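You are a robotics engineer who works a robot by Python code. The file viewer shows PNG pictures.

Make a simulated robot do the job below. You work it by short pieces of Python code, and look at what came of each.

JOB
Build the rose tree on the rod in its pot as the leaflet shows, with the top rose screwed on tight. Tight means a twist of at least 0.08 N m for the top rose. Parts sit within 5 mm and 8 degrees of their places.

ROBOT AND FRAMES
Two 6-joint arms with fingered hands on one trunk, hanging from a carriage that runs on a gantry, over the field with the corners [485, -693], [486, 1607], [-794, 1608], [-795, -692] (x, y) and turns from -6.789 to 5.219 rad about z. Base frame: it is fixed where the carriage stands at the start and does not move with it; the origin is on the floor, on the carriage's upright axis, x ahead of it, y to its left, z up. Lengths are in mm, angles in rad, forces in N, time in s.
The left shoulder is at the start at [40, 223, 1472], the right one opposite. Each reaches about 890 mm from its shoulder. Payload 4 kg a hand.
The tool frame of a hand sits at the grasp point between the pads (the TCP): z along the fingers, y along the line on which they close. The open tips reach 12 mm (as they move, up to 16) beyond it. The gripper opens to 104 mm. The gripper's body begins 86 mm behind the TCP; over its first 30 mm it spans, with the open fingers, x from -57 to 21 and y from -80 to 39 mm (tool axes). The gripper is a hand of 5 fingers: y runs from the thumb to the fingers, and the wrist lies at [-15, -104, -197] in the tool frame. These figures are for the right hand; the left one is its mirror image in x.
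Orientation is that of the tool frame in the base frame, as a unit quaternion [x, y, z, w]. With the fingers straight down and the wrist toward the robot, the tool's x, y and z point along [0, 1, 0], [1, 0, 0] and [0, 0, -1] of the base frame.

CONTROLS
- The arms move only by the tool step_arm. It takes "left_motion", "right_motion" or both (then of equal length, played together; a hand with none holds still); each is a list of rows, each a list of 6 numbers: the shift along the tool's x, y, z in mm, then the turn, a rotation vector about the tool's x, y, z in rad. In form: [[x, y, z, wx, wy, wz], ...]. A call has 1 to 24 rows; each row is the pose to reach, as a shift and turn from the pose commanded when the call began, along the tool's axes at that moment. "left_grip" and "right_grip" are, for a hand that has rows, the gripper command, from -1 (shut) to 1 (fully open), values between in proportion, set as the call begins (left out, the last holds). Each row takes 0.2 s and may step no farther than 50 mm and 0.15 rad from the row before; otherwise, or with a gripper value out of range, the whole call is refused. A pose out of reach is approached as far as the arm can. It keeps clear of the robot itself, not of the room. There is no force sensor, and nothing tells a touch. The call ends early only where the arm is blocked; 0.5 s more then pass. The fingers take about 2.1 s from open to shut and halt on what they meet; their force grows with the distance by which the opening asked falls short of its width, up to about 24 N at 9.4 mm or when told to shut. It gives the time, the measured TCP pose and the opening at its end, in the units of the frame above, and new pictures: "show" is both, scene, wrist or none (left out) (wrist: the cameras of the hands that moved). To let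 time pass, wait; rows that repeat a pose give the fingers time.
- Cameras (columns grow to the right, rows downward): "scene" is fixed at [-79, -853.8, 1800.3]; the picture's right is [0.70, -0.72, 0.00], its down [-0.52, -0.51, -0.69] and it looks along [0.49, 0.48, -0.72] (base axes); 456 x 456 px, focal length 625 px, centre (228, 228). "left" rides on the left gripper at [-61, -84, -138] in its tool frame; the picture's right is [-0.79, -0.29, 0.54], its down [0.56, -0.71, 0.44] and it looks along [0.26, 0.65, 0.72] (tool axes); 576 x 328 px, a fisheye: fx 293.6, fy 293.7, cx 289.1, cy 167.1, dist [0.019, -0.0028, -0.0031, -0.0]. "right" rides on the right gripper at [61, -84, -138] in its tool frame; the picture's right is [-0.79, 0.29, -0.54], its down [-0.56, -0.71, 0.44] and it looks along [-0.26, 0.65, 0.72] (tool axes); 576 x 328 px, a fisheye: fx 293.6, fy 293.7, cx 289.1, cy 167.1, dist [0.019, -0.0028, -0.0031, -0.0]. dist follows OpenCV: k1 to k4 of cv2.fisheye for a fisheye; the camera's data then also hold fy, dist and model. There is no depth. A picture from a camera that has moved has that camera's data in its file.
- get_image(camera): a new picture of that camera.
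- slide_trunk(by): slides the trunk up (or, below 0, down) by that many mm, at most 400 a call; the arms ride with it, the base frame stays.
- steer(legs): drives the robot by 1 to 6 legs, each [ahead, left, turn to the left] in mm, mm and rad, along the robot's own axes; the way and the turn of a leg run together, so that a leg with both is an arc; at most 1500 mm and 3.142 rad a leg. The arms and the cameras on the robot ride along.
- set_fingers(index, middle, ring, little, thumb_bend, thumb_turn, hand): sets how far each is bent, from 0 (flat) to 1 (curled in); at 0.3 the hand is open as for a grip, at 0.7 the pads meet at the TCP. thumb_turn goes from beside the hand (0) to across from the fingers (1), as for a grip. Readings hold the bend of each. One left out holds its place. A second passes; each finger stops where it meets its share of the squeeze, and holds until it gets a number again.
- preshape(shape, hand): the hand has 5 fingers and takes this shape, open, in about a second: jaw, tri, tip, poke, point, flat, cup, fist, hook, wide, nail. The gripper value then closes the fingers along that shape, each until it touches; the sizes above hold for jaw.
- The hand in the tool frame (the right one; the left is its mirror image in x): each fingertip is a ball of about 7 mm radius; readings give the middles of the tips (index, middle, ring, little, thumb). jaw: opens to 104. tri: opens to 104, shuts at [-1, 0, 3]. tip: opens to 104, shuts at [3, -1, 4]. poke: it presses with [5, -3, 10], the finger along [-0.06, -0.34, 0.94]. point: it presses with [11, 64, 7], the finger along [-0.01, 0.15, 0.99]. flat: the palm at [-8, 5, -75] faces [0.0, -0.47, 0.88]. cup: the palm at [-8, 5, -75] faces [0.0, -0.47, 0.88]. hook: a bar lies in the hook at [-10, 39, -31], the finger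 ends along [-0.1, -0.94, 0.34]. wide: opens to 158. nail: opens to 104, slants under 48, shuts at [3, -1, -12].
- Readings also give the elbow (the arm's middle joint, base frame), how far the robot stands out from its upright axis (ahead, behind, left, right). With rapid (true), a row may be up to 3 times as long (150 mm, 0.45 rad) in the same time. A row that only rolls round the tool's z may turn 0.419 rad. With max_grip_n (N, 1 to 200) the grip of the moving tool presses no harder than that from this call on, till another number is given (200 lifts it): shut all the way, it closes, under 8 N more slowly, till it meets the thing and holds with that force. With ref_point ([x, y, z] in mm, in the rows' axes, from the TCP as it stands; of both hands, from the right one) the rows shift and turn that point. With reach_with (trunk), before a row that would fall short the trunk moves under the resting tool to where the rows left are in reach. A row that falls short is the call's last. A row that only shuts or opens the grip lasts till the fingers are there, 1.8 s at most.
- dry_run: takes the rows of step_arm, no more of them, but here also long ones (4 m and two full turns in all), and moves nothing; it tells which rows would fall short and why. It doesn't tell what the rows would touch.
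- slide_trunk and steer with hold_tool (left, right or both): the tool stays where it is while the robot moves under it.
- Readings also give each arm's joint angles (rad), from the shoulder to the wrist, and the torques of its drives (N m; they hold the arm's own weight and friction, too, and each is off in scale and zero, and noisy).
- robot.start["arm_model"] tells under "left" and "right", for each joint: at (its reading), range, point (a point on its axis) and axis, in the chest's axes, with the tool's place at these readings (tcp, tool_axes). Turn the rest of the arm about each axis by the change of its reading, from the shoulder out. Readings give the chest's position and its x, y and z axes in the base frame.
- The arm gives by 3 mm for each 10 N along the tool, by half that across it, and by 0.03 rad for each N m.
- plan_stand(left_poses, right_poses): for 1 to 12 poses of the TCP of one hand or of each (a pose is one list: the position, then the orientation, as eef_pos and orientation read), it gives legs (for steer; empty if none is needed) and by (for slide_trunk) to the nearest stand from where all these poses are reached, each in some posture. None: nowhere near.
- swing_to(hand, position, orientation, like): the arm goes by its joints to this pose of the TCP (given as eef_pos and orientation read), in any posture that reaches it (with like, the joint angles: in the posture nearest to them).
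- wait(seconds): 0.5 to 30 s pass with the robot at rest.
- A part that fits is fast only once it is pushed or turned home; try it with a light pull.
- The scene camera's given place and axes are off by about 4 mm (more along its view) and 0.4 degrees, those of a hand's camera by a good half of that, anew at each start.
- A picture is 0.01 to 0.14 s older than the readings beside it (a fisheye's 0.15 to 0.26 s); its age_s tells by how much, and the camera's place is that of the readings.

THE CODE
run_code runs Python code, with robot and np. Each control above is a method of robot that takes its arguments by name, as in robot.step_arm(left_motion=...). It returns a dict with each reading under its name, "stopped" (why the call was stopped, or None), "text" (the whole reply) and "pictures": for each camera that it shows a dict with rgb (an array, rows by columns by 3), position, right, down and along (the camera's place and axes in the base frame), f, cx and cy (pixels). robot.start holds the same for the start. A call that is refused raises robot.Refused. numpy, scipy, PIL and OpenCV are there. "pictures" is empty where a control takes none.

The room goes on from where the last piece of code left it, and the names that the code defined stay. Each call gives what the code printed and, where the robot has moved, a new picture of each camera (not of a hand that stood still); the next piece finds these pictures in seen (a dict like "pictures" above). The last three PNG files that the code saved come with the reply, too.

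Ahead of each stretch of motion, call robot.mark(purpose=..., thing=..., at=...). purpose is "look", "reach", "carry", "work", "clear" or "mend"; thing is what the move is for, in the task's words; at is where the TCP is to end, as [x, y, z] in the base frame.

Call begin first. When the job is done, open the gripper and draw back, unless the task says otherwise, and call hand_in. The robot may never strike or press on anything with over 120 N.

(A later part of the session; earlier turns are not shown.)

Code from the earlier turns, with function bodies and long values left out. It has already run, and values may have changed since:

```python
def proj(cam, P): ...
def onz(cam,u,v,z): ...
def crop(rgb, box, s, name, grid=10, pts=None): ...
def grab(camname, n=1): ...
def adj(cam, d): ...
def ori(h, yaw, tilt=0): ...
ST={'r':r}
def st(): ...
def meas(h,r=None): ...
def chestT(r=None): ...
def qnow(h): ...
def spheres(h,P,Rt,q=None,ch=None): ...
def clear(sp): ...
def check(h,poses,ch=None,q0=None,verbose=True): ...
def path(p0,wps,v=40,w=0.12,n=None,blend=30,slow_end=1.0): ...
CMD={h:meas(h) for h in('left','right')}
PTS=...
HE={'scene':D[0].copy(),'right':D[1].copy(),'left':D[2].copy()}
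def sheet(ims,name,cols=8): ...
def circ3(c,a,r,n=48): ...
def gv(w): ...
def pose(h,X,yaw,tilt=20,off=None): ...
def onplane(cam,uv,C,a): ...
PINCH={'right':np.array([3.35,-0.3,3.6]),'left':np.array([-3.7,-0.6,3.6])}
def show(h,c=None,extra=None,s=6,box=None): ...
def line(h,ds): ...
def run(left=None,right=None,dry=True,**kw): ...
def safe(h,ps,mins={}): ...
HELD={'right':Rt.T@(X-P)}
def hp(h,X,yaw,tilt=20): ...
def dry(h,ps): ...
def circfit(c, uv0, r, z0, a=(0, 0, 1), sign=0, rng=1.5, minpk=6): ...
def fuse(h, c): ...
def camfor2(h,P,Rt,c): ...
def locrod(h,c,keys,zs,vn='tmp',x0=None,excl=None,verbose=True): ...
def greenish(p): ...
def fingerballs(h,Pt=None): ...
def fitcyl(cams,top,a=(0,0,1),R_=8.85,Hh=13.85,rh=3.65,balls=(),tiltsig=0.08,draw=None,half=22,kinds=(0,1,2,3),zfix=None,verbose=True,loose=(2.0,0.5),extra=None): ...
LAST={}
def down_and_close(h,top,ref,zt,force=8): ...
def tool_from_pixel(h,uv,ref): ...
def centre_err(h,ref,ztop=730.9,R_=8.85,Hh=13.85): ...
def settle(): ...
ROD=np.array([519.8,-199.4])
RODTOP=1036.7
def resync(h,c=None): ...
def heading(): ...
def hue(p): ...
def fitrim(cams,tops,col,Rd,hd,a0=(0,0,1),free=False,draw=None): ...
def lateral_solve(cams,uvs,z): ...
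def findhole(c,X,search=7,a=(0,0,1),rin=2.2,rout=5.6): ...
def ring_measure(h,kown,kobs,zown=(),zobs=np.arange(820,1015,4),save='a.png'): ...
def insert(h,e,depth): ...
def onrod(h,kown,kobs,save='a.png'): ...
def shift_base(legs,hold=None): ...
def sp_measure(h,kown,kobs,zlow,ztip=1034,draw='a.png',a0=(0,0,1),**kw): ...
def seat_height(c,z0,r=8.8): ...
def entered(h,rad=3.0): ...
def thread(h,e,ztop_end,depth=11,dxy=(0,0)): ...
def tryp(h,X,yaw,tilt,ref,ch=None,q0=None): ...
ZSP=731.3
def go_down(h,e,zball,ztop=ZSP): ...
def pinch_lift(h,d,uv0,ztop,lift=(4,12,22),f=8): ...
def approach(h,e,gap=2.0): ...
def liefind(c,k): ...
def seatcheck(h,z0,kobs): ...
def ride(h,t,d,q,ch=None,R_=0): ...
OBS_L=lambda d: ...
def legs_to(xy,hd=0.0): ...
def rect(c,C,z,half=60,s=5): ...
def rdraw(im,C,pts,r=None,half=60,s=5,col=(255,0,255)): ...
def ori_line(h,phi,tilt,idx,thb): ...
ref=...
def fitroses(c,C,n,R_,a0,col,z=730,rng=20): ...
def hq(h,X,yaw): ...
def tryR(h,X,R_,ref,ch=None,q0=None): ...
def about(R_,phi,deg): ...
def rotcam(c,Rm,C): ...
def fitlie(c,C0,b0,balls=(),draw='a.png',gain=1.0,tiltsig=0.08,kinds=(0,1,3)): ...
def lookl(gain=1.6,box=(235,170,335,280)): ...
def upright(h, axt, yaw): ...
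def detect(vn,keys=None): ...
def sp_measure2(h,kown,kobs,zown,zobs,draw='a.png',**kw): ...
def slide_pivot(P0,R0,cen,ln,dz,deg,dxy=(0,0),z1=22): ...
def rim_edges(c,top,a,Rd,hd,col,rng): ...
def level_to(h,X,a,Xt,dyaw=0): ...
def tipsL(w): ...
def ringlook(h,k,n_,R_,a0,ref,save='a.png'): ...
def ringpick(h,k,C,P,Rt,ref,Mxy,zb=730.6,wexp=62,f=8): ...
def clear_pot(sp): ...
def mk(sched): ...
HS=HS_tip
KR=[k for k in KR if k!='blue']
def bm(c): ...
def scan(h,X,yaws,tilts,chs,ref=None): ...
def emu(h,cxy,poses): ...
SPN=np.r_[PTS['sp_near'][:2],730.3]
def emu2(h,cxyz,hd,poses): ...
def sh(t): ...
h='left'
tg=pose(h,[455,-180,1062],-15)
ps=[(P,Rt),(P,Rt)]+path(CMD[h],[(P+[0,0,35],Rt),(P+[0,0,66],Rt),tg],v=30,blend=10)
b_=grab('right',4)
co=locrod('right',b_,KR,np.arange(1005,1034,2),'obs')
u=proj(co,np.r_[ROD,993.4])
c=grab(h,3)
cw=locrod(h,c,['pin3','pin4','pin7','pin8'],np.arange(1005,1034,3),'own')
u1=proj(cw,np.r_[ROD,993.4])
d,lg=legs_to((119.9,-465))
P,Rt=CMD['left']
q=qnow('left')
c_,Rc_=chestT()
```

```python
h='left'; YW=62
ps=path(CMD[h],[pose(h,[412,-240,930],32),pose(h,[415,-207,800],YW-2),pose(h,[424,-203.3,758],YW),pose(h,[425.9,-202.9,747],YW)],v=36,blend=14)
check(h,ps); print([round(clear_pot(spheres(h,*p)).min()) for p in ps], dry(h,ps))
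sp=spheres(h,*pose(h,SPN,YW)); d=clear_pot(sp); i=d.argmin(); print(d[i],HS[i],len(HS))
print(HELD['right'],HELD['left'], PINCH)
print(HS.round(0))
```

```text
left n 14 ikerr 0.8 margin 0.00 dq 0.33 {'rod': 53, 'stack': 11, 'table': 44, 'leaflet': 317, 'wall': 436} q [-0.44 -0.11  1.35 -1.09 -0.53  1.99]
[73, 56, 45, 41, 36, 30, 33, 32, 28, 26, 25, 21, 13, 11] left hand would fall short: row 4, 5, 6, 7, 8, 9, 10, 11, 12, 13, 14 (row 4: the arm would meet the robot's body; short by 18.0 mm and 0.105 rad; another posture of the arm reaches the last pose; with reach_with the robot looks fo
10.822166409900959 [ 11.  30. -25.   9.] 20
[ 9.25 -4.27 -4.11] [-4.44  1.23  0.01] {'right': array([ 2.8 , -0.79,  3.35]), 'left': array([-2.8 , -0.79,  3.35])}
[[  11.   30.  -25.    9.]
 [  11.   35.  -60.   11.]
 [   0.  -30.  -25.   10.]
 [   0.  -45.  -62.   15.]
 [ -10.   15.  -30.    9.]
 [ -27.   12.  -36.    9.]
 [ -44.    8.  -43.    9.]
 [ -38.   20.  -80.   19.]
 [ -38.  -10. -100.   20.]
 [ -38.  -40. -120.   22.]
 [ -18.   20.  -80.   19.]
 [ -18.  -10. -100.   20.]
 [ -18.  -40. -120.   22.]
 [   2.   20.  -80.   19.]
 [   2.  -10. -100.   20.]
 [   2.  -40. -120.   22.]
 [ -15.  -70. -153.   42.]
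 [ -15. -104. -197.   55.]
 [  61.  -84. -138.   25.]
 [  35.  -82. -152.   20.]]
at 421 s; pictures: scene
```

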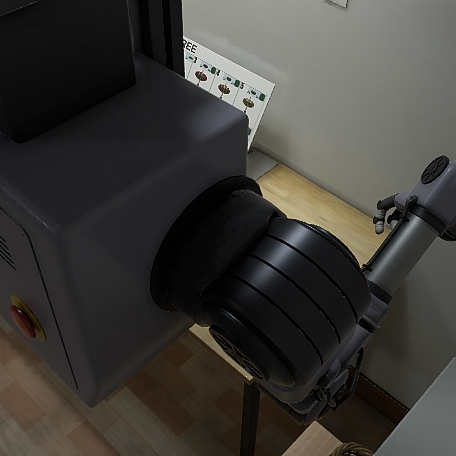

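```python
best=None
for w1,y1,w2,y2,w3,y3 in [([425,-225,1020],-5,[408,-200,920],25,[412,-203,800],58),([425,-215,1025],-10,[405,-185,920],20,[410,-200,800],55),([425,-215,1025],-10,[405,-175,920],15,[408,-195,800],50)]:
    ps=path(CMD[h],[pose(h,w1,y1),pose(h,w2,y2),pose(h,w3,y3),pose(h,[424,-203.3,760],YW),pose(h,[425.9,-202.9,747],YW)],v=36,blend=14)
    check(h,ps); t=dry(h,ps); print([round(clear_pot(spheres(h,*p)).min()) for p in ps], t)
    if t.startswith('every') and best is None: best=ps
```

```text
left n 15 ikerr 9.2 margin 0.00 dq 0.29 {'rod': 54, 'stack': 11, 'table': 44, 'leaflet': 317, 'wall': 437} q [-0.44 -0.11  1.35 -1.09 -0.53  1.99]
[73, 59, 51, 35, 26, 29, 30, 33, 30, 29, 29, 29, 22, 13, 11] left hand would fall short: row 1, 2, 3 (row 1: joint 3 at its end (1 is at the shoulder); short by 9.0 mm and 0.017 rad; another posture of the arm reaches the last pose; with reach_with the robot looks for a place from which the
left n 16 ikerr 9.0 margin 0.00 dq 0.29 {'rod': 54, 'stack': 11, 'table': 44, 'leaflet': 317, 'wall': 435} q [-0.44 -0.11  1.35 -1.09 -0.53  1.99]
[75, 62, 55, 43, 29, 28, 31, 37, 37, 34, 31, 30, 30, 22, 13, 11] left hand would fall short: row 1, 2, 3 (row 1: joint 3 at its end (1 is at the shoulder); short by 9.0 mm and 0.0 rad; another posture of the arm reaches the last pose; with reach_with the robot looks for a place from which the r
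left n 16 ikerr 9.1 margin 0.00 dq 0.29 {'rod': 54, 'stack': 11, 'table': 44, 'leaflet': 317, 'wall': 435} q [-0.44 -0.11  1.35 -1.09 -0.53  1.99]
[75, 63, 55, 42, 27, 31, 36, 39, 35, 33, 33, 31, 27, 21, 12, 11] left hand would fall short: row 1, 2, 3 (row 1: joint 3 at its end (1 is at the shoulder); short by 9.0 mm and 0.0 rad; another posture of the arm reaches the last pose; with reach_with the robot looks for a place from which the r
at 421 s; pictures: scene
```

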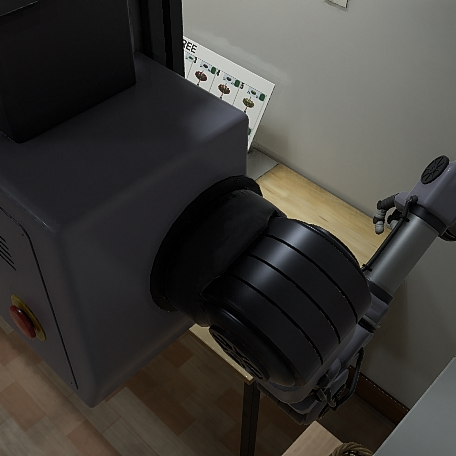

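```python
best=None
for w1,y1,w2,y2,w3,y3 in [([432,-262,995],-12,[408,-205,915],18,[412,-203,800],57),([432,-262,990],-15,[405,-190,900],20,[410,-200,800],55),([430,-255,1000],-15,[405,-185,920],10,[408,-195,800],50)]:
    ps=path(CMD[h],[pose(h,w1,y1),pose(h,w2,y2),pose(h,w3,y3),pose(h,[424,-203.3,760],YW),pose(h,[425.9,-202.9,747],YW)],v=36,blend=14)
    check(h,ps); t=dry(h,ps); print([round(clear_pot(spheres(h,*p)).min()) for p in ps], t)
    if t.startswith('every') and best is None: best=ps
```

```text
left n 16 ikerr 0.0 margin 0.00 dq 0.27 {'rod': 37, 'stack': 11, 'table': 44, 'leaflet': 317, 'wall': 435} q [-0.44 -0.11  1.35 -1.09 -0.53  1.99]
[69, 43, 26, 30, 24, 21, 28, 30, 27, 28, 27, 26, 28, 22, 13, 11] every row is in reach
left n 16 ikerr 0.0 margin 0.01 dq 0.29 {'rod': 32, 'stack': 11, 'table': 44, 'leaflet': 317, 'wall': 434} q [-0.44 -0.11  1.35 -1.09 -0.53  1.99]
[68, 41, 22, 25, 21, 20, 26, 33, 32, 32, 31, 29, 30, 23, 13, 11] every row is in reach
left n 16 ikerr 0.0 margin 0.00 dq 0.29 {'rod': 38, 'stack': 11, 'table': 44, 'leaflet': 317, 'wall': 435} q [-0.44 -0.11  1.35 -1.09 -0.53  1.99]
[69, 45, 29, 30, 23, 27, 34, 33, 32, 30, 30, 30, 27, 21, 13, 11] every row is in reach
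at 421 s; pictures: scene
```

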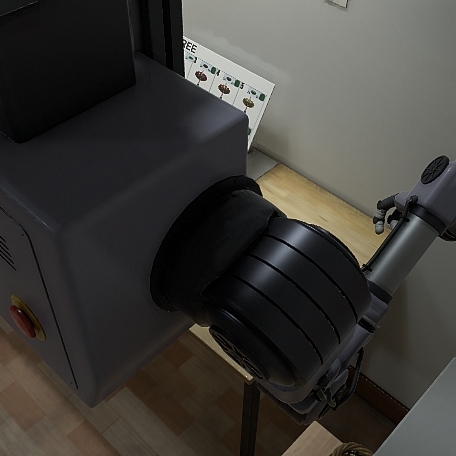

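```python
ps=path(CMD[h],[pose(h,[424,-262,992],-15),pose(h,[402,-187,915],10),pose(h,[408,-195,800],50),pose(h,[423,-203.3,762],YW),pose(h,[425.4,-202.9,748],YW)],v=36,blend=14)
safe(h,ps); print([round(clear_pot(spheres(h,*p)).min()) for p in ps])
robot.mark(purpose='reach',thing='spacer',at=ps[-1][0].round(1).tolist())
r=run(left=ps,left_grip=gv(29)); settle()
print(st()['left_fingertips'], st()['left_gripper_width'])
import re
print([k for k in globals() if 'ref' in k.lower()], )
c=grab(h,3); P,Rt,cc=fuse(h,c); u=proj(cc,PTS['sp_near']); print(u, P+Rt@PINCH[h])
show(h,c,'a.png',s=5,box=(250,160,380,290))
```

```text
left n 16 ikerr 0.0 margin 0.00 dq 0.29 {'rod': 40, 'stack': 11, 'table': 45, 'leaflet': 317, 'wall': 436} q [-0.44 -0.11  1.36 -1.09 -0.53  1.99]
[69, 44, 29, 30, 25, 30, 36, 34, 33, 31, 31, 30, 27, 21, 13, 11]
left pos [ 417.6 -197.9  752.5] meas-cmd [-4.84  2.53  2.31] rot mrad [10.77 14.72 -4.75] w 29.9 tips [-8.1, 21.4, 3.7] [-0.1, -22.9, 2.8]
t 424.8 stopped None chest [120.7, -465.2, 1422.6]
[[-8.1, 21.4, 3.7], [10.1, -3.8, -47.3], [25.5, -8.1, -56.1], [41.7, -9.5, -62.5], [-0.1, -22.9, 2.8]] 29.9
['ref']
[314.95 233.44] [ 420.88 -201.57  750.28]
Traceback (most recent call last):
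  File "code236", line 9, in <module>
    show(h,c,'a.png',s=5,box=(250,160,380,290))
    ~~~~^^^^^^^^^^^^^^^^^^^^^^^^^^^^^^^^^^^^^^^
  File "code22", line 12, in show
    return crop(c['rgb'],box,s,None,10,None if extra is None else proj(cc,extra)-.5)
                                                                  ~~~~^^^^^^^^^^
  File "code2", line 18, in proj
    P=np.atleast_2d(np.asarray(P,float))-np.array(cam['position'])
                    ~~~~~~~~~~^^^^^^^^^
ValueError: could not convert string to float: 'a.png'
at 425 s; pictures: scene, left
```

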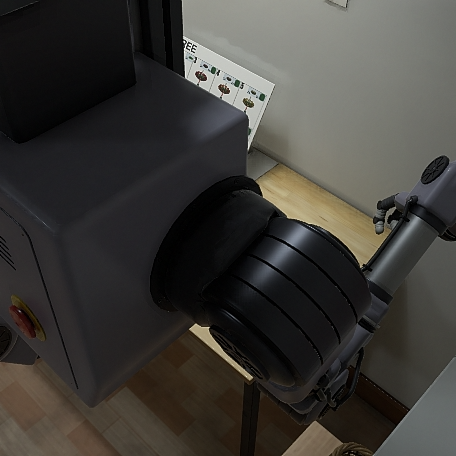

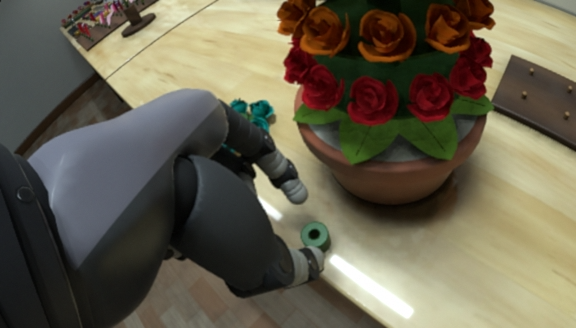

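```python
print('ref',ref)
# where did the right hand's well-centred spacer sit in its tool frame?
cR=camfor2('right',np.zeros(3),np.eye(3),grab('right',1)); Rr=ori('right',0,20); up=Rr.T@[0,0,1]
Xr=onplane(cR,np.array([[274.4,225.4]]),PINCH['right']+up*1.0,up); print('right held',Xr, 'pinch+1',PINCH['right']+up)
REFL=np.array([-3.0,-0.79,3.35])
e,lat,c=centre_err(h,REFL)
P,Rt,cc=fuse(h,c); tips=[np.array(t) for t in st()['left_fingertips'][::4]]
pts=[]
for t in tips:
    X=P+Rt@t; v=X-cc['position']; pts.append(proj(cc,circ3(X,v/np.linalg.norm(v),7,20)))
crop(c['rgb'],(265,165,365,285),8,'a.png',10,np.concatenate(pts)-.5)
```

```text
ref [-4.35 -1.    3.8 ]
right held [[ 3.41 -0.91  2.51]] pinch+1 [ 3.14 -0.79  2.41]
pinch [ 421.05 -201.66  750.34] err [  4.31  -1.1  -19.42] lateral -4.32 along 1.06 pix [314.3  234.23]
at 425 s; pictures: a.png
```

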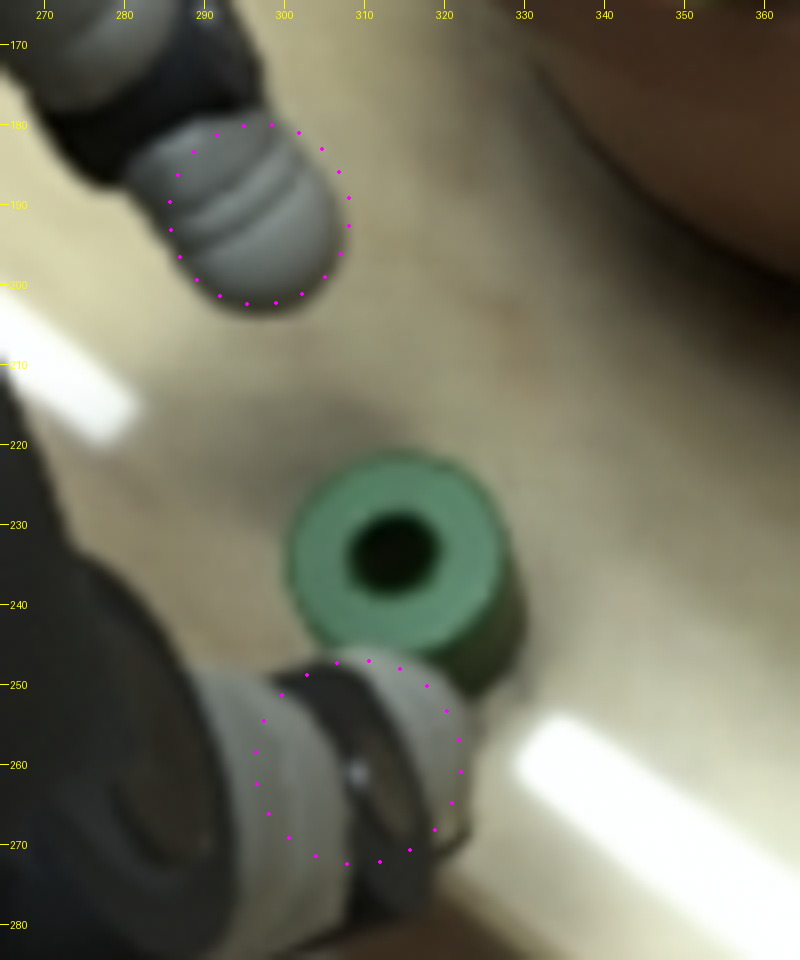

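```python
go_down(h,e,730.8,ztop=730.9)
e,lat,c=centre_err(h,REFL)
P,Rt,cc=fuse(h,c); up=Rt.T@[0,0,1]; UV0L=proj(cc,P+Rt@(REFL+up*0.8)); print(UV0L)
crop(c['rgb'],(255,165,355,285),8,'a.png',10,np.array([UV0L])-.5)
```

```text
left pos [ 423.3 -199.5  732.1] meas-cmd [-3.44  2.03  1.43] rot mrad [10.77 14.72 -4.75] w 29.9 tips [-8.1, 21.4, 3.7] [-0.1, -22.9, 2.8]
t 426.1 stopped None chest [120.8, -465.2, 1422.6]
pinch [ 426.29 -201.67  730.35] err [-0.9  -0.6   0.56] lateral 0.51 along -0.95 pix [301.35 226.37]
[301.56 224.52]
at 427 s; pictures: scene, left, a.png
```

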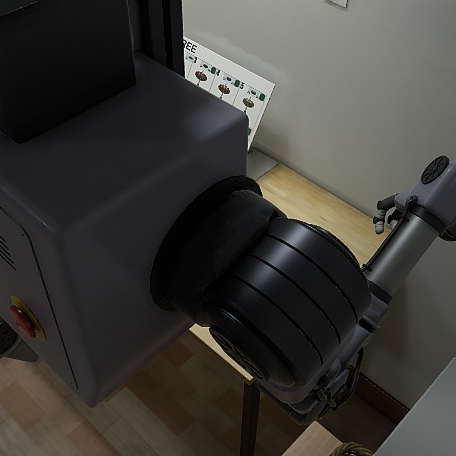

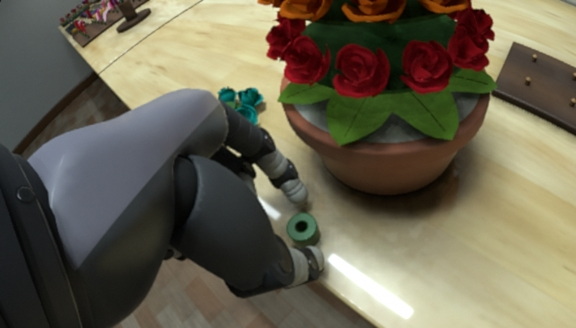

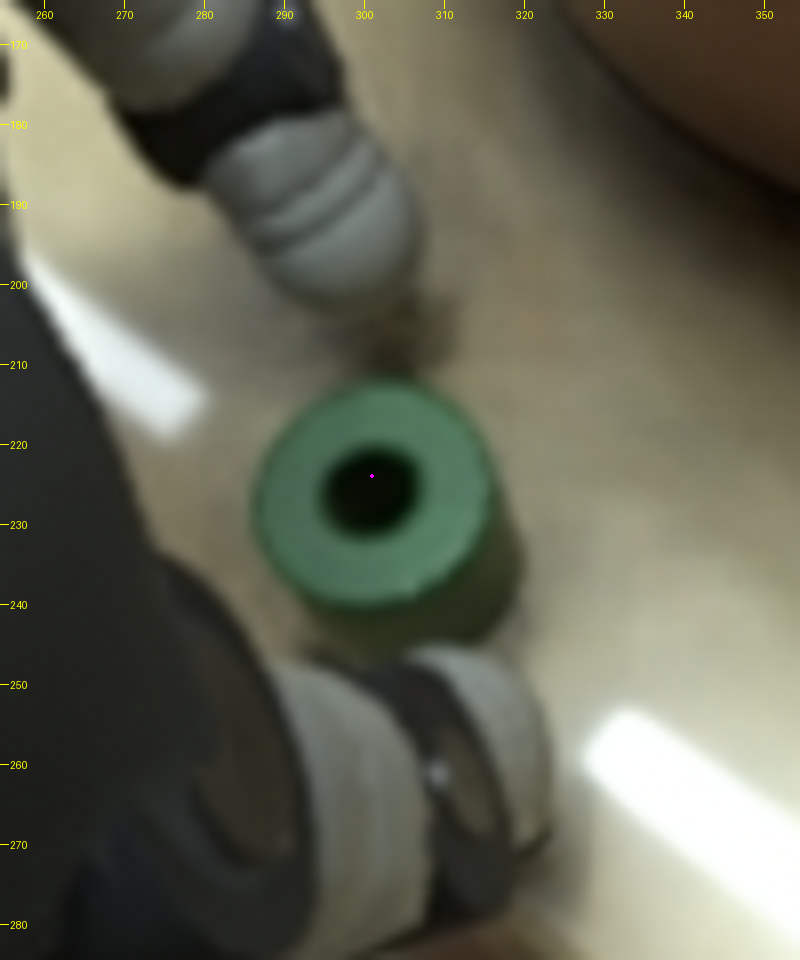

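```python
robot.mark(purpose='carry',thing='spacer',at=[519.8,-199.4,1060])
pinch_lift(h,None,np.array([301.4,225.5]),ZSP)
```

```text
left pos [ 422.8 -199.6  732.1] meas-cmd [-3.94  1.93  1.43] rot mrad [ 9.33 17.11 -5.17] w 14.0 tips [-6.3, 11.3, 3.5] [1.2, -14.6, 1.6]
t 428.1 stopped None chest [120.7, -465.2, 1422.5]
closed: width 15.4 hole [295.73 225.48] [-0.18 -0.05  1.27] ball z 730.1828613674592
at 429 s; pictures: scene, left, a.png
```

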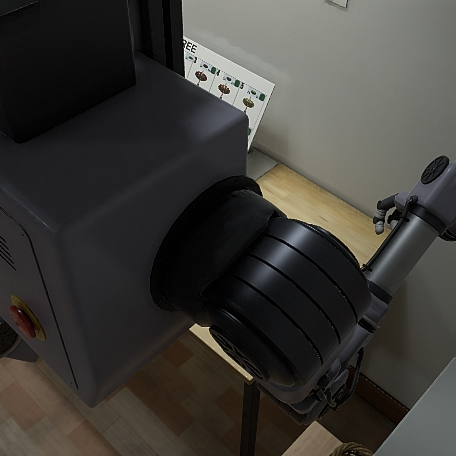

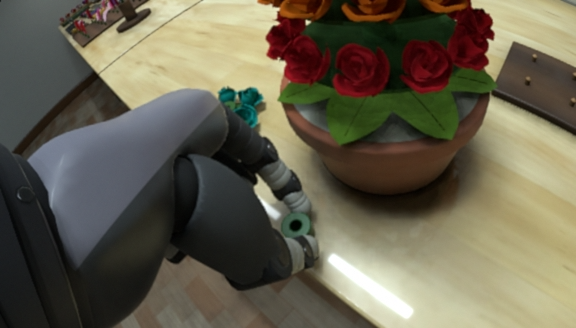

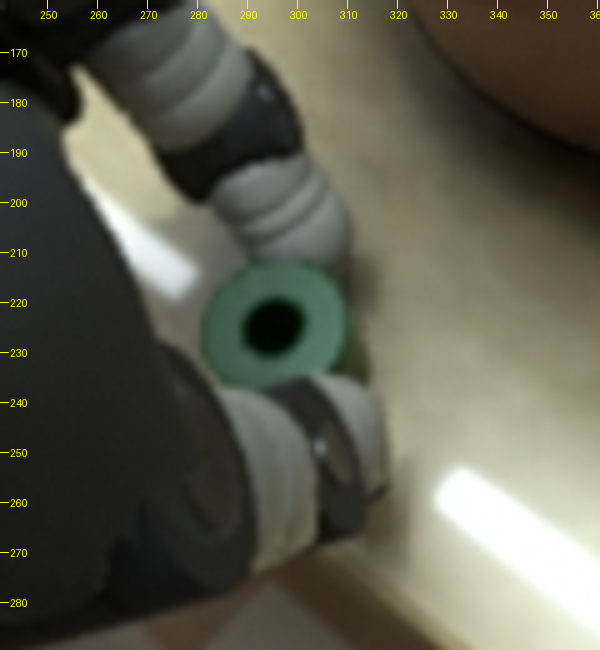

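```python
c=grab(h,4); P,Rt,cc=fuse(h,c); print(st()['left_fingertips'][::4],st()['left_gripper_width'])
X=P+Rt@HELD[h]; uv,rr=circfit(cc,findhole(cc,X),3.6,ZSP,sign=1); print(uv)
top,a=fitcyl([cc],onz(cc,*uv,ZSP),balls=fingerballs(h,(P,Rt)),zfix=ZSP,draw='b.png'); print(top,a)
tips=[P+Rt@np.array(t) for t in st()['left_fingertips'][::4]]; v=(tips[0]-tips[1]); v[2]=0; v/=np.linalg.norm(v); print(tips,'lat off',(top-tips[1])@[-v[1],v[0],0],(top-7*a-tips[1])@[-v[1],v[0],0])
b_=grab('right',4); u=proj(adj(b_,HE['right']),top)
sheet([crop(c['rgb'],(265,190,330,265),10,None,10),crop(b_['rgb'],(u[0]-15,u[1]-20,u[0]+15,u[1]+15),20,None,10)],'a.png')
```

```text
[[-5.8, 11.8, 3.9], [0.4, -15.0, 2.1]] 15.4
[295.75 225.46]
cyl top [ 423.34 -200.13  731.3 ] tilt deg [-1.57 -1.95] nuis [-0.    1.38] n [49] med 0.11
[ 423.34 -200.13  731.3 ] [-0.03 -0.03  1.  ]
[array([ 434.68, -191.96,  730.66]), array([ 416.31, -212.51,  730.29])] lat off 3.006500796880981 3.0221006619453306
at 429 s; pictures: b.png, a.png
```

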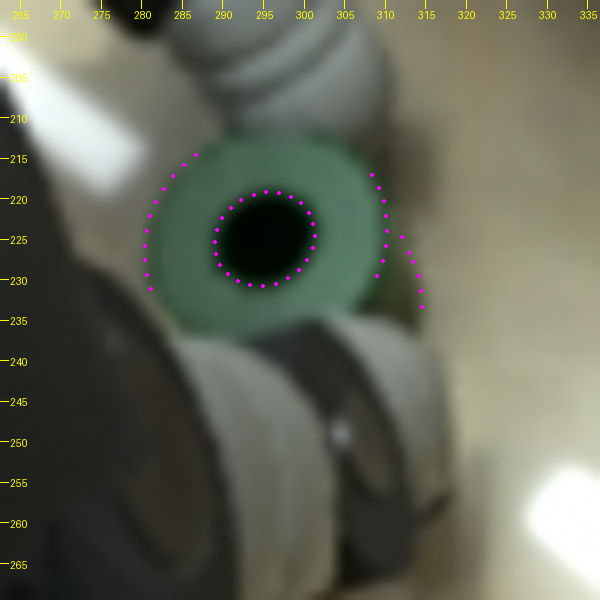

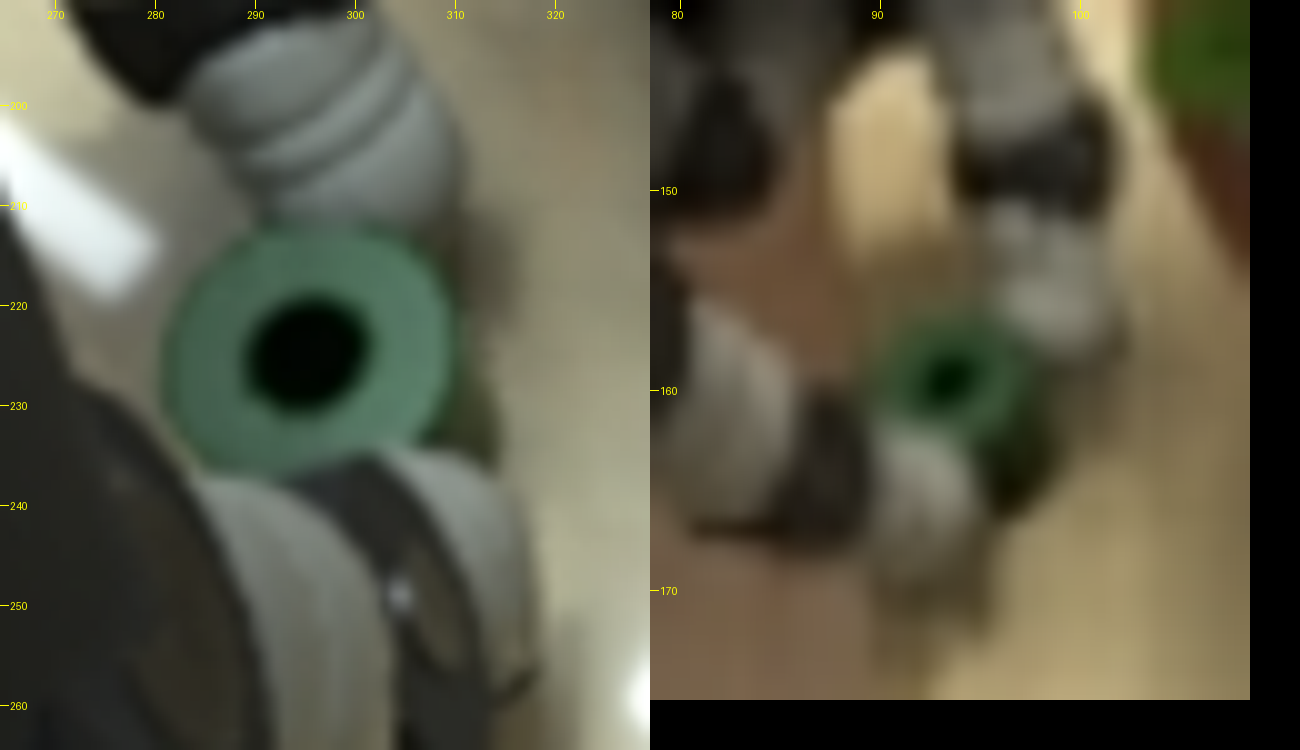

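```python
REFL=np.array([-3.4,-0.9,3.35])
d=top-(P+Rt@REFL); d[2]=0; print(d)
robot.mark(purpose='mend',thing='spacer',at=(CMD[h][0]+d).round(1).tolist())
r=run(left=line(h,[[0,0,0]]),left_grip=gv(27))
r=run(left=line(h,[d*.7,d])); settle()
e,lat,c=centre_err(h,REFL,ztop=ZSP)
P,Rt,cc=fuse(h,c); print('tool',Rt.T@(e)+REFL, st()['left_fingertips'][::4])
crop(c['rgb'],(255,165,355,285),8,'a.png',10)
```

```text
[-3.17  1.85  0.  ]
left pos [ 422.9 -199.6  732.1] meas-cmd [-3.84  1.93  1.43] rot mrad [ 9.33 17.11 -5.17] w 28.2 tips [-6.7, 19.5, 4.5] [-0.2, -20.5, 2.6]
t 430.3 stopped None chest [120.7, -465.2, 1422.5]
left pos [ 419.7 -197.3  732.3] meas-cmd [-3.87  2.38  1.63] rot mrad [ 9.33 17.11 -5.17] w 28.0 tips [-6.7, 19.5, 4.5] [-0.2, -20.5, 2.6]
t 431.0 stopped None chest [120.7, -465.3, 1422.5]
pinch [ 423.86 -199.53  730.53] err [0.58 0.24 0.78] lateral -0.40 along 0.48 pix [302.55 223.41]
tool [-4.03 -0.41  2.75] [[-6.7, 19.5, 4.5], [-0.2, -20.5, 2.6]]
at 432 s; pictures: scene, left, a.png
```

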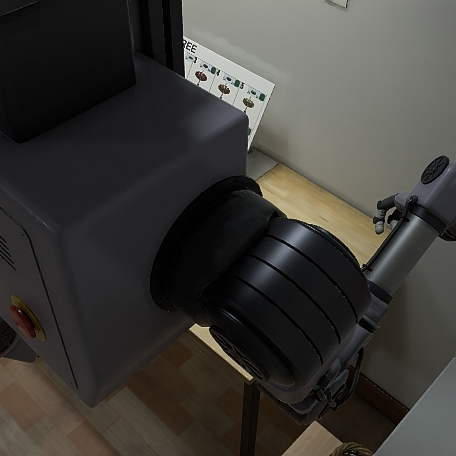

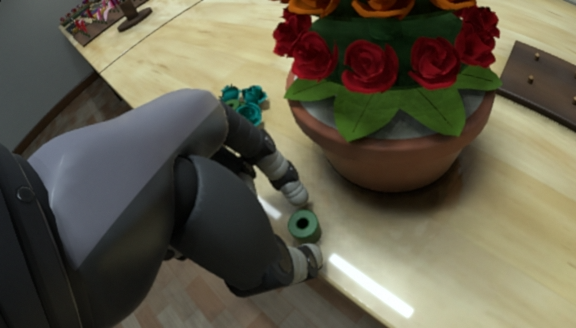

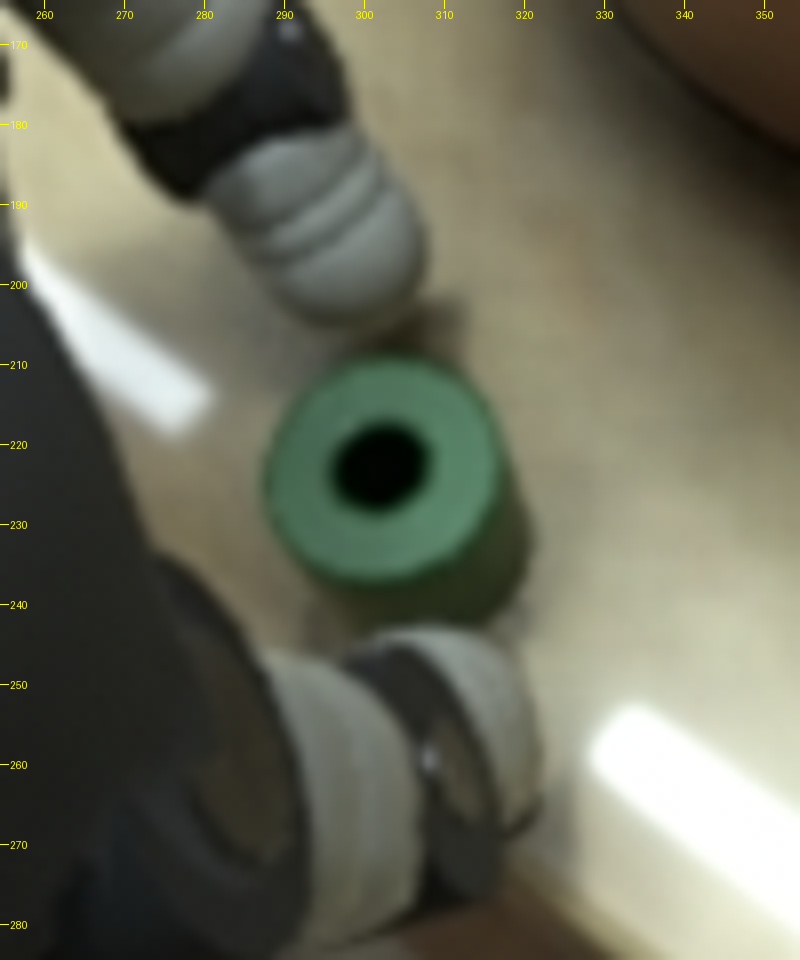

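```python
pinch_lift(h,None,np.array([302.7,224.5]),ZSP,f=6)
print(st()['left_fingertips'][::4])
```

```text
left pos [ 419.4 -196.9  732.5] meas-cmd [-4.17  2.78  1.83] rot mrad [ 6.94 15.67 -5.43] w 11.6 tips [-6.1, 9.4, 3.8] [0.1, -15.1, 2.7]
t 433.8 stopped None chest [120.7, -465.3, 1422.6]
closed: width 11.6 hole [302.39 225.16] [-3.47 -1.26  2.92] ball z 730.673756104841
left pos [ 418.8 -195.5  753.5] meas-cmd [-4.77  4.18  0.83] rot mrad [ 9.41 17.43 -4.69] w 11.6 tips [-6.1, 9.4, 3.8] [0.9, -15.1, 3.6]
t 435.2 stopped None chest [120.7, -465.3, 1422.5]
lifted: width 11.6 hole [302.19 225.42]
[[-6.1, 9.4, 3.8], [0.9, -15.1, 3.6]]
at 436 s; pictures: scene, left, a.png
```

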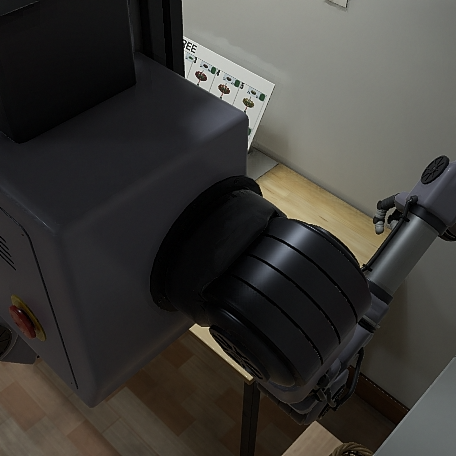

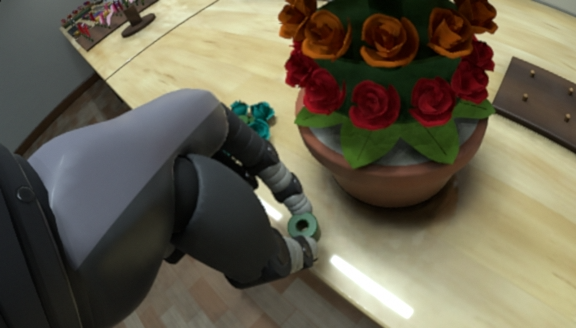

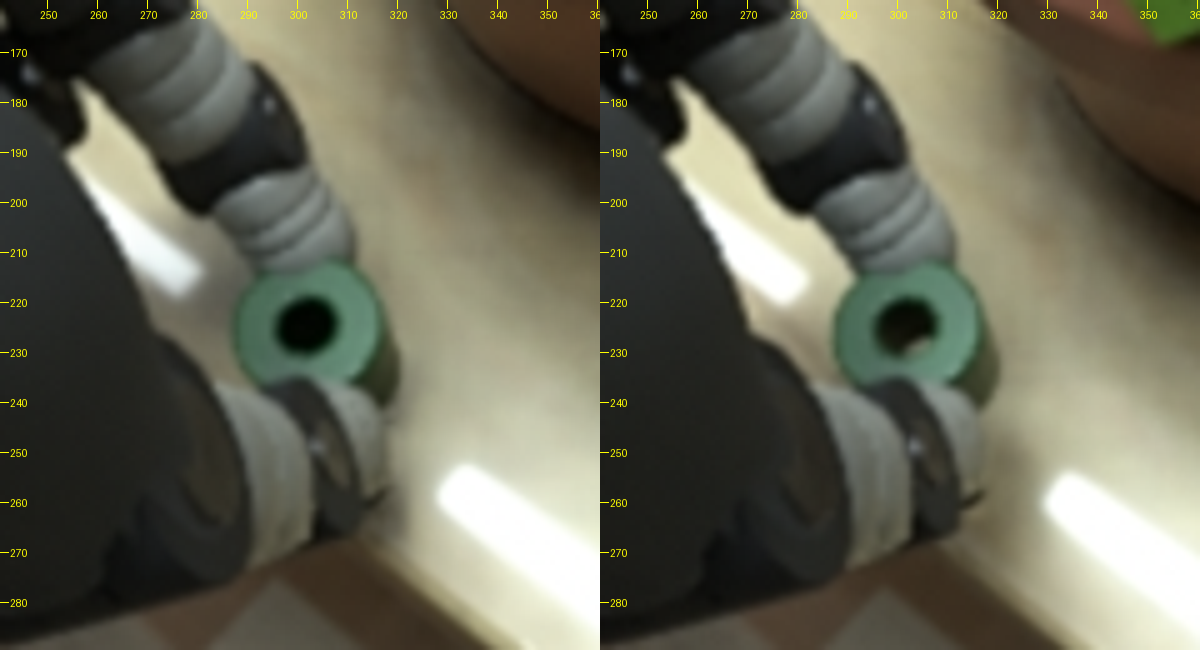

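```python
h='left'
P,Rt=CMD[h]
for cand in ([([410,-196,805],50),([406,-190,905],12),([442,-195,1005],-20),([478,-198,1062],-28)],[([410,-196,805],50),([410,-190,900],10),([448,-195,1000],-22),([484,-198,1060],-30)]):
    ps=path(CMD[h],[hp(h,X_,y_) for X_,y_ in cand]+[hp(h,np.r_[ROD,1069],-30),hp(h,np.r_[ROD,1066],-30)],v=36,blend=12)
    check(h,ps); t=dry(h,ps); print([round(clear_pot(spheres(h,*p)).min()) for p in ps],t)
    print([(round(np.linalg.norm((p+R_@HELD[h])[:2]-ROD)),round((p+R_@HELD[h])[2])) for p,R_ in ps])
    if t.startswith('every'): break
assert t.startswith('every'); safe(h,ps)
robot.mark(purpose='carry',thing='spacer',at=ps[-1][0].round(1).tolist())
r=run(left=ps)
print(qnow(h))
```

```text
left n 17 ikerr 0.0 margin 0.15 dq 0.32 {'rod': 32, 'stack': 12, 'table': 63, 'leaflet': 322, 'wall': 354} q [-0.08  0.73  2.24  1.13 -1.33  0.08]
[14, 24, 28, 28, 28, 30, 29, 32, 25, 17, 13, 12, 28, 54, 78, 80, 78] every row is in reach
[(98, 766), (107, 796), (110, 817), (111, 835), (112, 852), (113, 870), (113, 887), (114, 905), (107, 926), (99, 947), (92, 967), (84, 988), (74, 1011), (56, 1040), (33, 1063), (9, 1067), (0, 1066)]
left n 17 ikerr 0.0 margin 0.15 dq 0.32 {'rod': 32, 'stack': 12, 'table': 63, 'leaflet': 322, 'wall': 354} q [-0.08  0.73  2.24  1.13 -1.33  0.08]
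left pos [ 522.3 -196.5 1068.2] meas-cmd [-0.74  0.04  0.64] rot mrad [  4.43  12.21 -12.17] w 10.7 tips [-6.1, 9.4, 3.8] [0.1, -15.5, 3.6]
t 439.4 stopped None chest [120.7, -465.2, 1422.6]
[-0.06  0.72  2.23  1.14 -1.36  0.07]
at 439 s; pictures: scene, left
```

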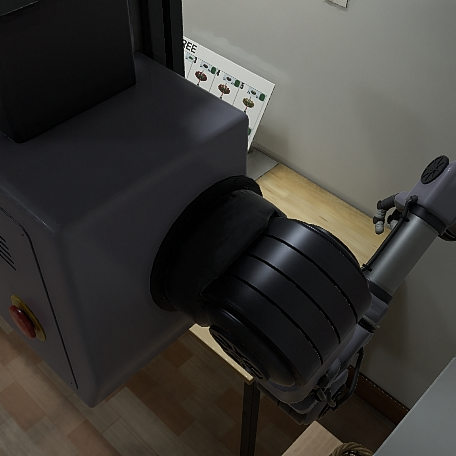

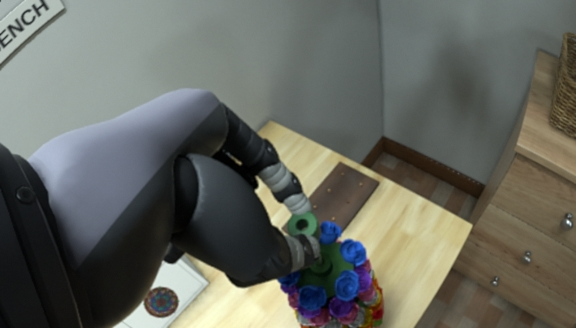

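```python
d,lg=legs_to((119.9,-334.2)); shift_base(lg,hold='left')
KR=['pin1','pin2','pin5','pin6','pin8']; PTS.pop('sp_near',None)
c=grab('left',3); cw=adj(c,HE['left']); pins=['pin%d'%i for i in range(1,9)]
uv=proj(cw,np.array([PTS[k] for k in pins])); print(dict(zip(pins,uv.round().tolist())))
b_=grab('right',3)
sheet([crop(c['rgb'],(270,150,390,290),5,None,10,uv-.5),crop(b_['rgb'],(70,0,170,120),6,None,10)],'a.png')
```

```text
steer None [120.6, -333.8, 1422.0] 0.0046 []
left pos [ 522.9 -196.  1066.5] meas-cmd [-1.49  0.09 -0.32] rot mrad [ 9.42 18.16 -4.45] w 11.3 tips [-5.7, 10.8, 5.3] [-1.3, -14.1, 2.5]
right pos [ 590.4 -436.5 1050.9] meas-cmd [-1.03 -0.28  0.1 ] rot mrad [ 3.5  -4.55 -2.63] w 30.9 tips [8.1, 22.1, -11.9] [0.4, -23.2, -12.8]
t 443.2 stopped None chest [120.6, -333.5, 1422.0]
{'pin1': [301.0, 224.0], 'pin2': [316.0, 207.0], 'pin3': [330.0, 190.0], 'pin4': [344.0, 174.0], 'pin5': [320.0, 237.0], 'pin6': [335.0, 219.0], 'pin7': [349.0, 201.0], 'pin8': [363.0, 184.0]}
at 443 s; pictures: scene, right, a.png
```

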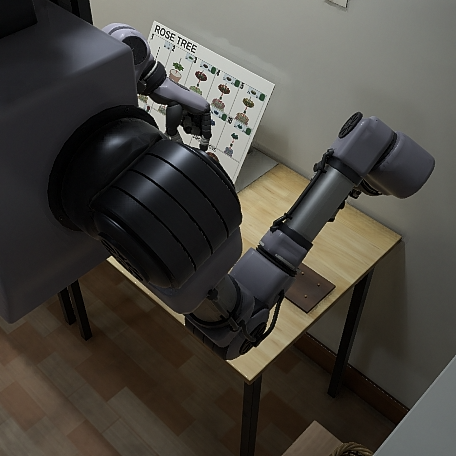

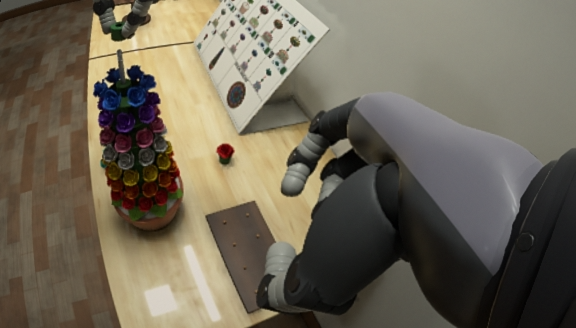

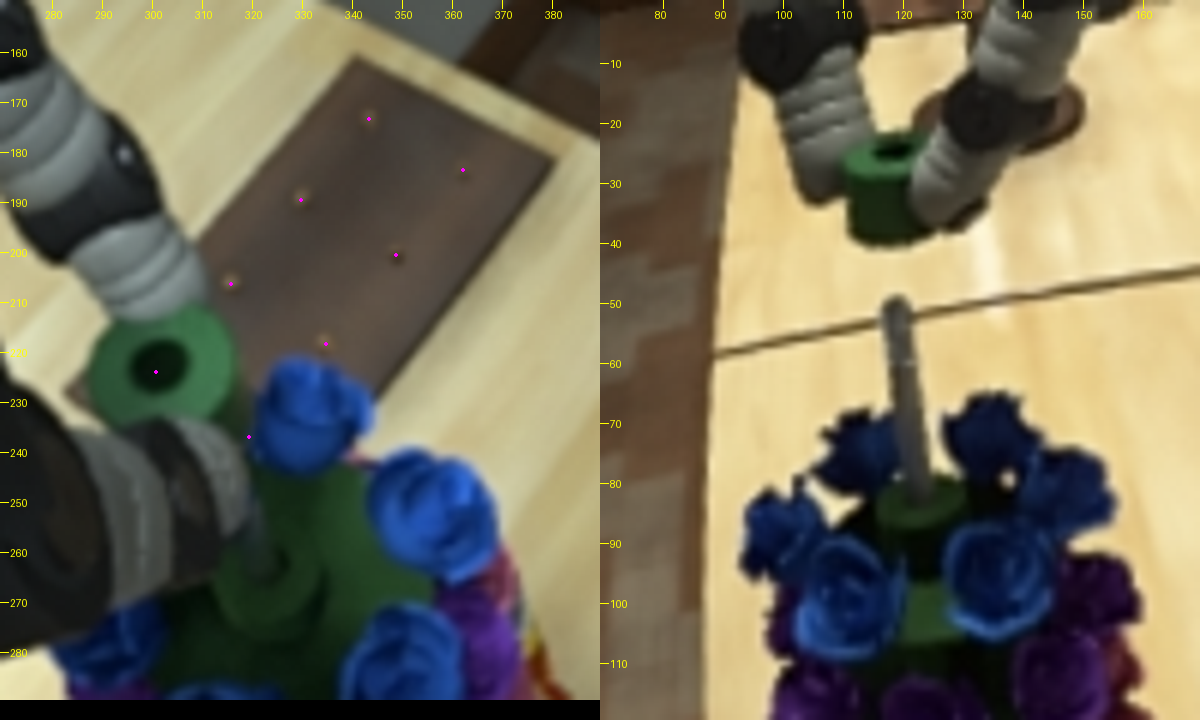

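```python
KL=['pin2','pin3','pin4','pin6','pin7','pin8']
e=sp_measure2('left',KL,KR,(),np.arange(1003,1035,1.5)); print(e,LAST['a'])
```

```text
loc left [ 0.05  0.48  0.05 -1.21  0.01  0.1 ] {'pin2': 0.26, 'pin3': 0.06, 'pin4': 0.08, 'pin6': 0.3, 'pin7': 1.48, 'pin8': 0.24} rod [] 0
start [ 2.88  0.27 29.24] [array([-0.1, -0.1]), array([-0.1,  0. ])]
cyl top [ 522.68 -199.35 1065.4 ] tilt deg [ 3.16 -0.17] nuis [ 0.9  -1.58  0.3   0.1 ] n [47, 55] med 0.12
bottom [ 2.11  0.09 14.73] top [ 2.88  0.05 28.7 ]
[ 2.34  0.07 14.73] [ 0.05 -0.    1.  ]
at 443 s; pictures: a.png
```

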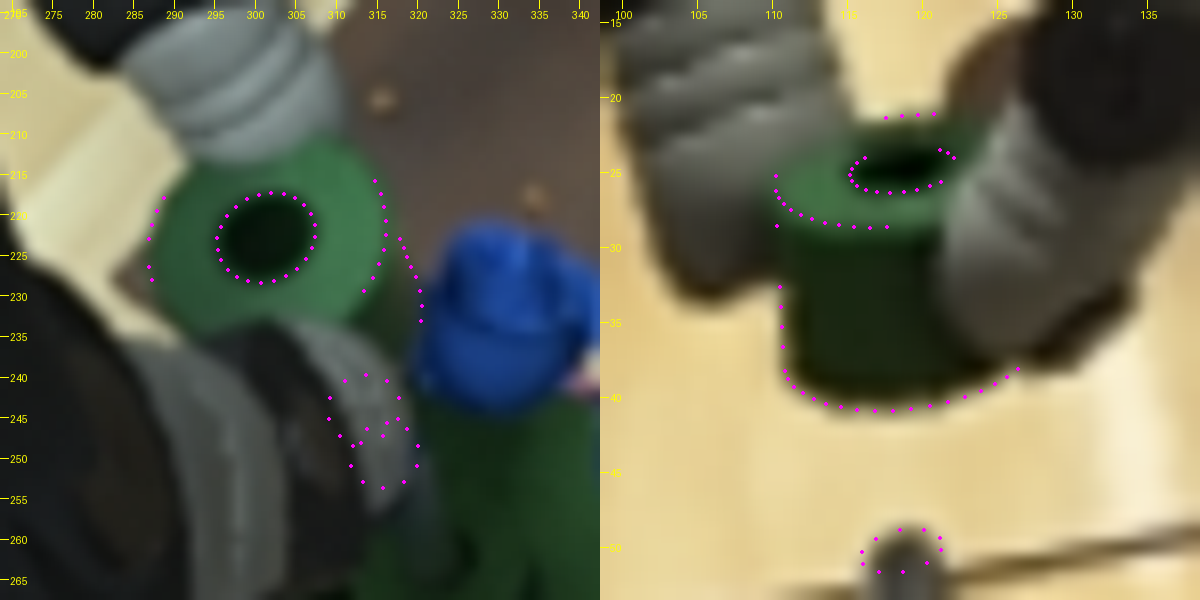

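```python
ps=level_to('left',LAST['top'],LAST['a'],np.r_[ROD,RODTOP+16.5]); safe('left',ps,dict(rod=5))
robot.mark(purpose='carry',thing='spacer',at=[519.8,-199.4,1012])
r=run(left=ps); settle()
e=sp_measure2('left',KL,KR,(),np.arange(1003,1033,1.5)); print(e,LAST['a'])
```

```text
left n 3 ikerr 0.0 margin 0.20 dq 0.07 {'rod': 40, 'stack': 64, 'table': 311, 'leaflet': 345, 'wall': 357} q [ 0.   -0.1   2.29  0.5  -1.77 -0.22]
left pos [ 520.5 -195.  1055.7] meas-cmd [-0.94  1.13  0.96] rot mrad [ 6.51 22.57 -5.38] w 11.3 tips [-5.7, 10.8, 5.3] [-1.3, -14.1, 2.5]
t 444.0 stopped None chest [120.6, -333.5, 1422.0]
loc left [-0.34 -0.14 -0.01  0.43 -0.94 -0.01] {'pin2': 0.14, 'pin3': 0.35, 'pin4': 0.07, 'pin6': 0.12, 'pin7': 0.37, 'pin8': 0.23} rod [] 0
start [-0.76  0.7  16.71] [array([-1.1, -0.5]), array([-0.5,  0.4])]
cyl top [ 519.47 -199.59 1053.14] tilt deg [-0.64  0.65] nuis [ 0.76 -3.51  0.31  0.22] n [43, 53] med 0.11
bottom [-0.17 -0.35  2.44] top [-0.33 -0.19 16.44]
[-0.22 -0.3   2.44] [-0.01  0.01  1.  ]
at 445 s; pictures: scene, left, a.png
```

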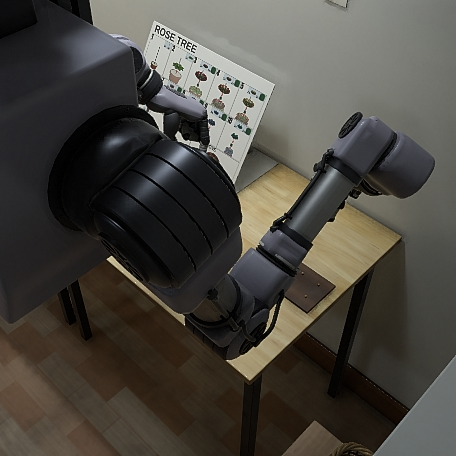

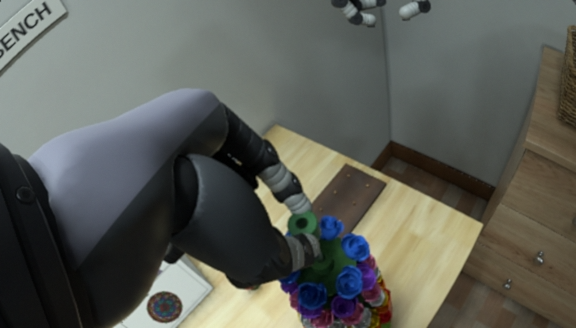

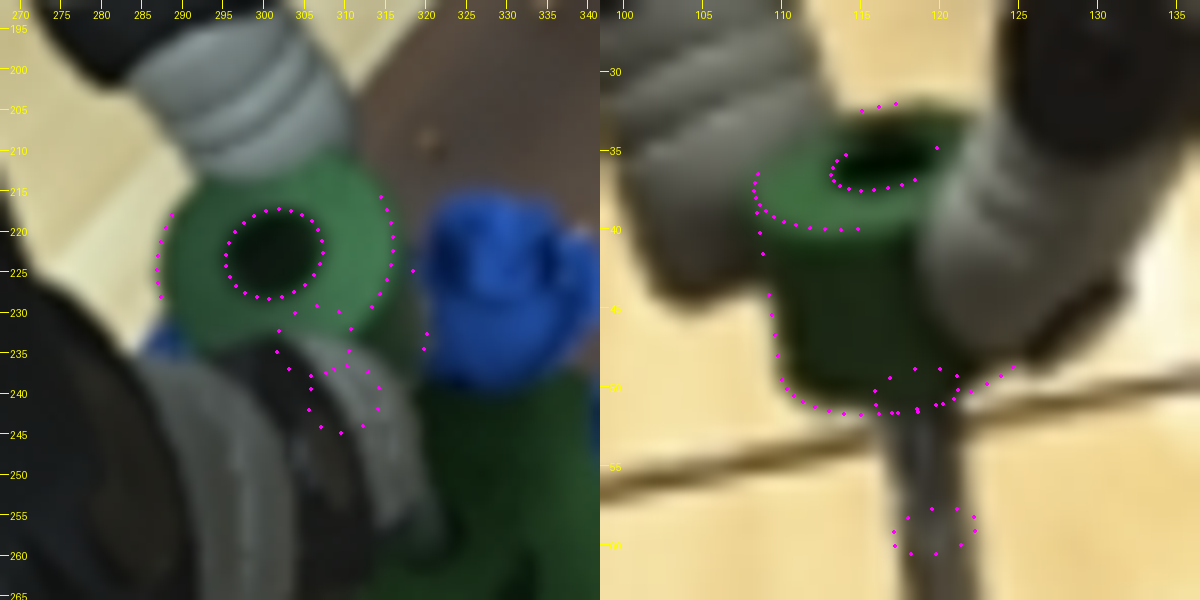

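```python
h='left'
insert(h,np.array([-0.3,0.1]),11)
ok,c=entered(h); print(ok)
b_=grab('right',3)
sheet([show(h,c,None,s=7,box=(265,185,345,275)),crop(b_['rgb'],(90,20,150,90),9,None,10)],'a.png')
```

```text
left pos [ 519.3 -196.3 1045.5] meas-cmd [-2.44 -0.07  1.76] rot mrad [ 6.51 22.57 -5.38] w 11.3 tips [-6.0, 11.1, 4.1] [-0.5, -13.8, 2.5]
t 445.7 stopped None chest [120.6, -333.5, 1422.0]
hole pixel moved [-0.23  0.4 ] bright samples 9
True
at 446 s; pictures: scene, left, a.png
```

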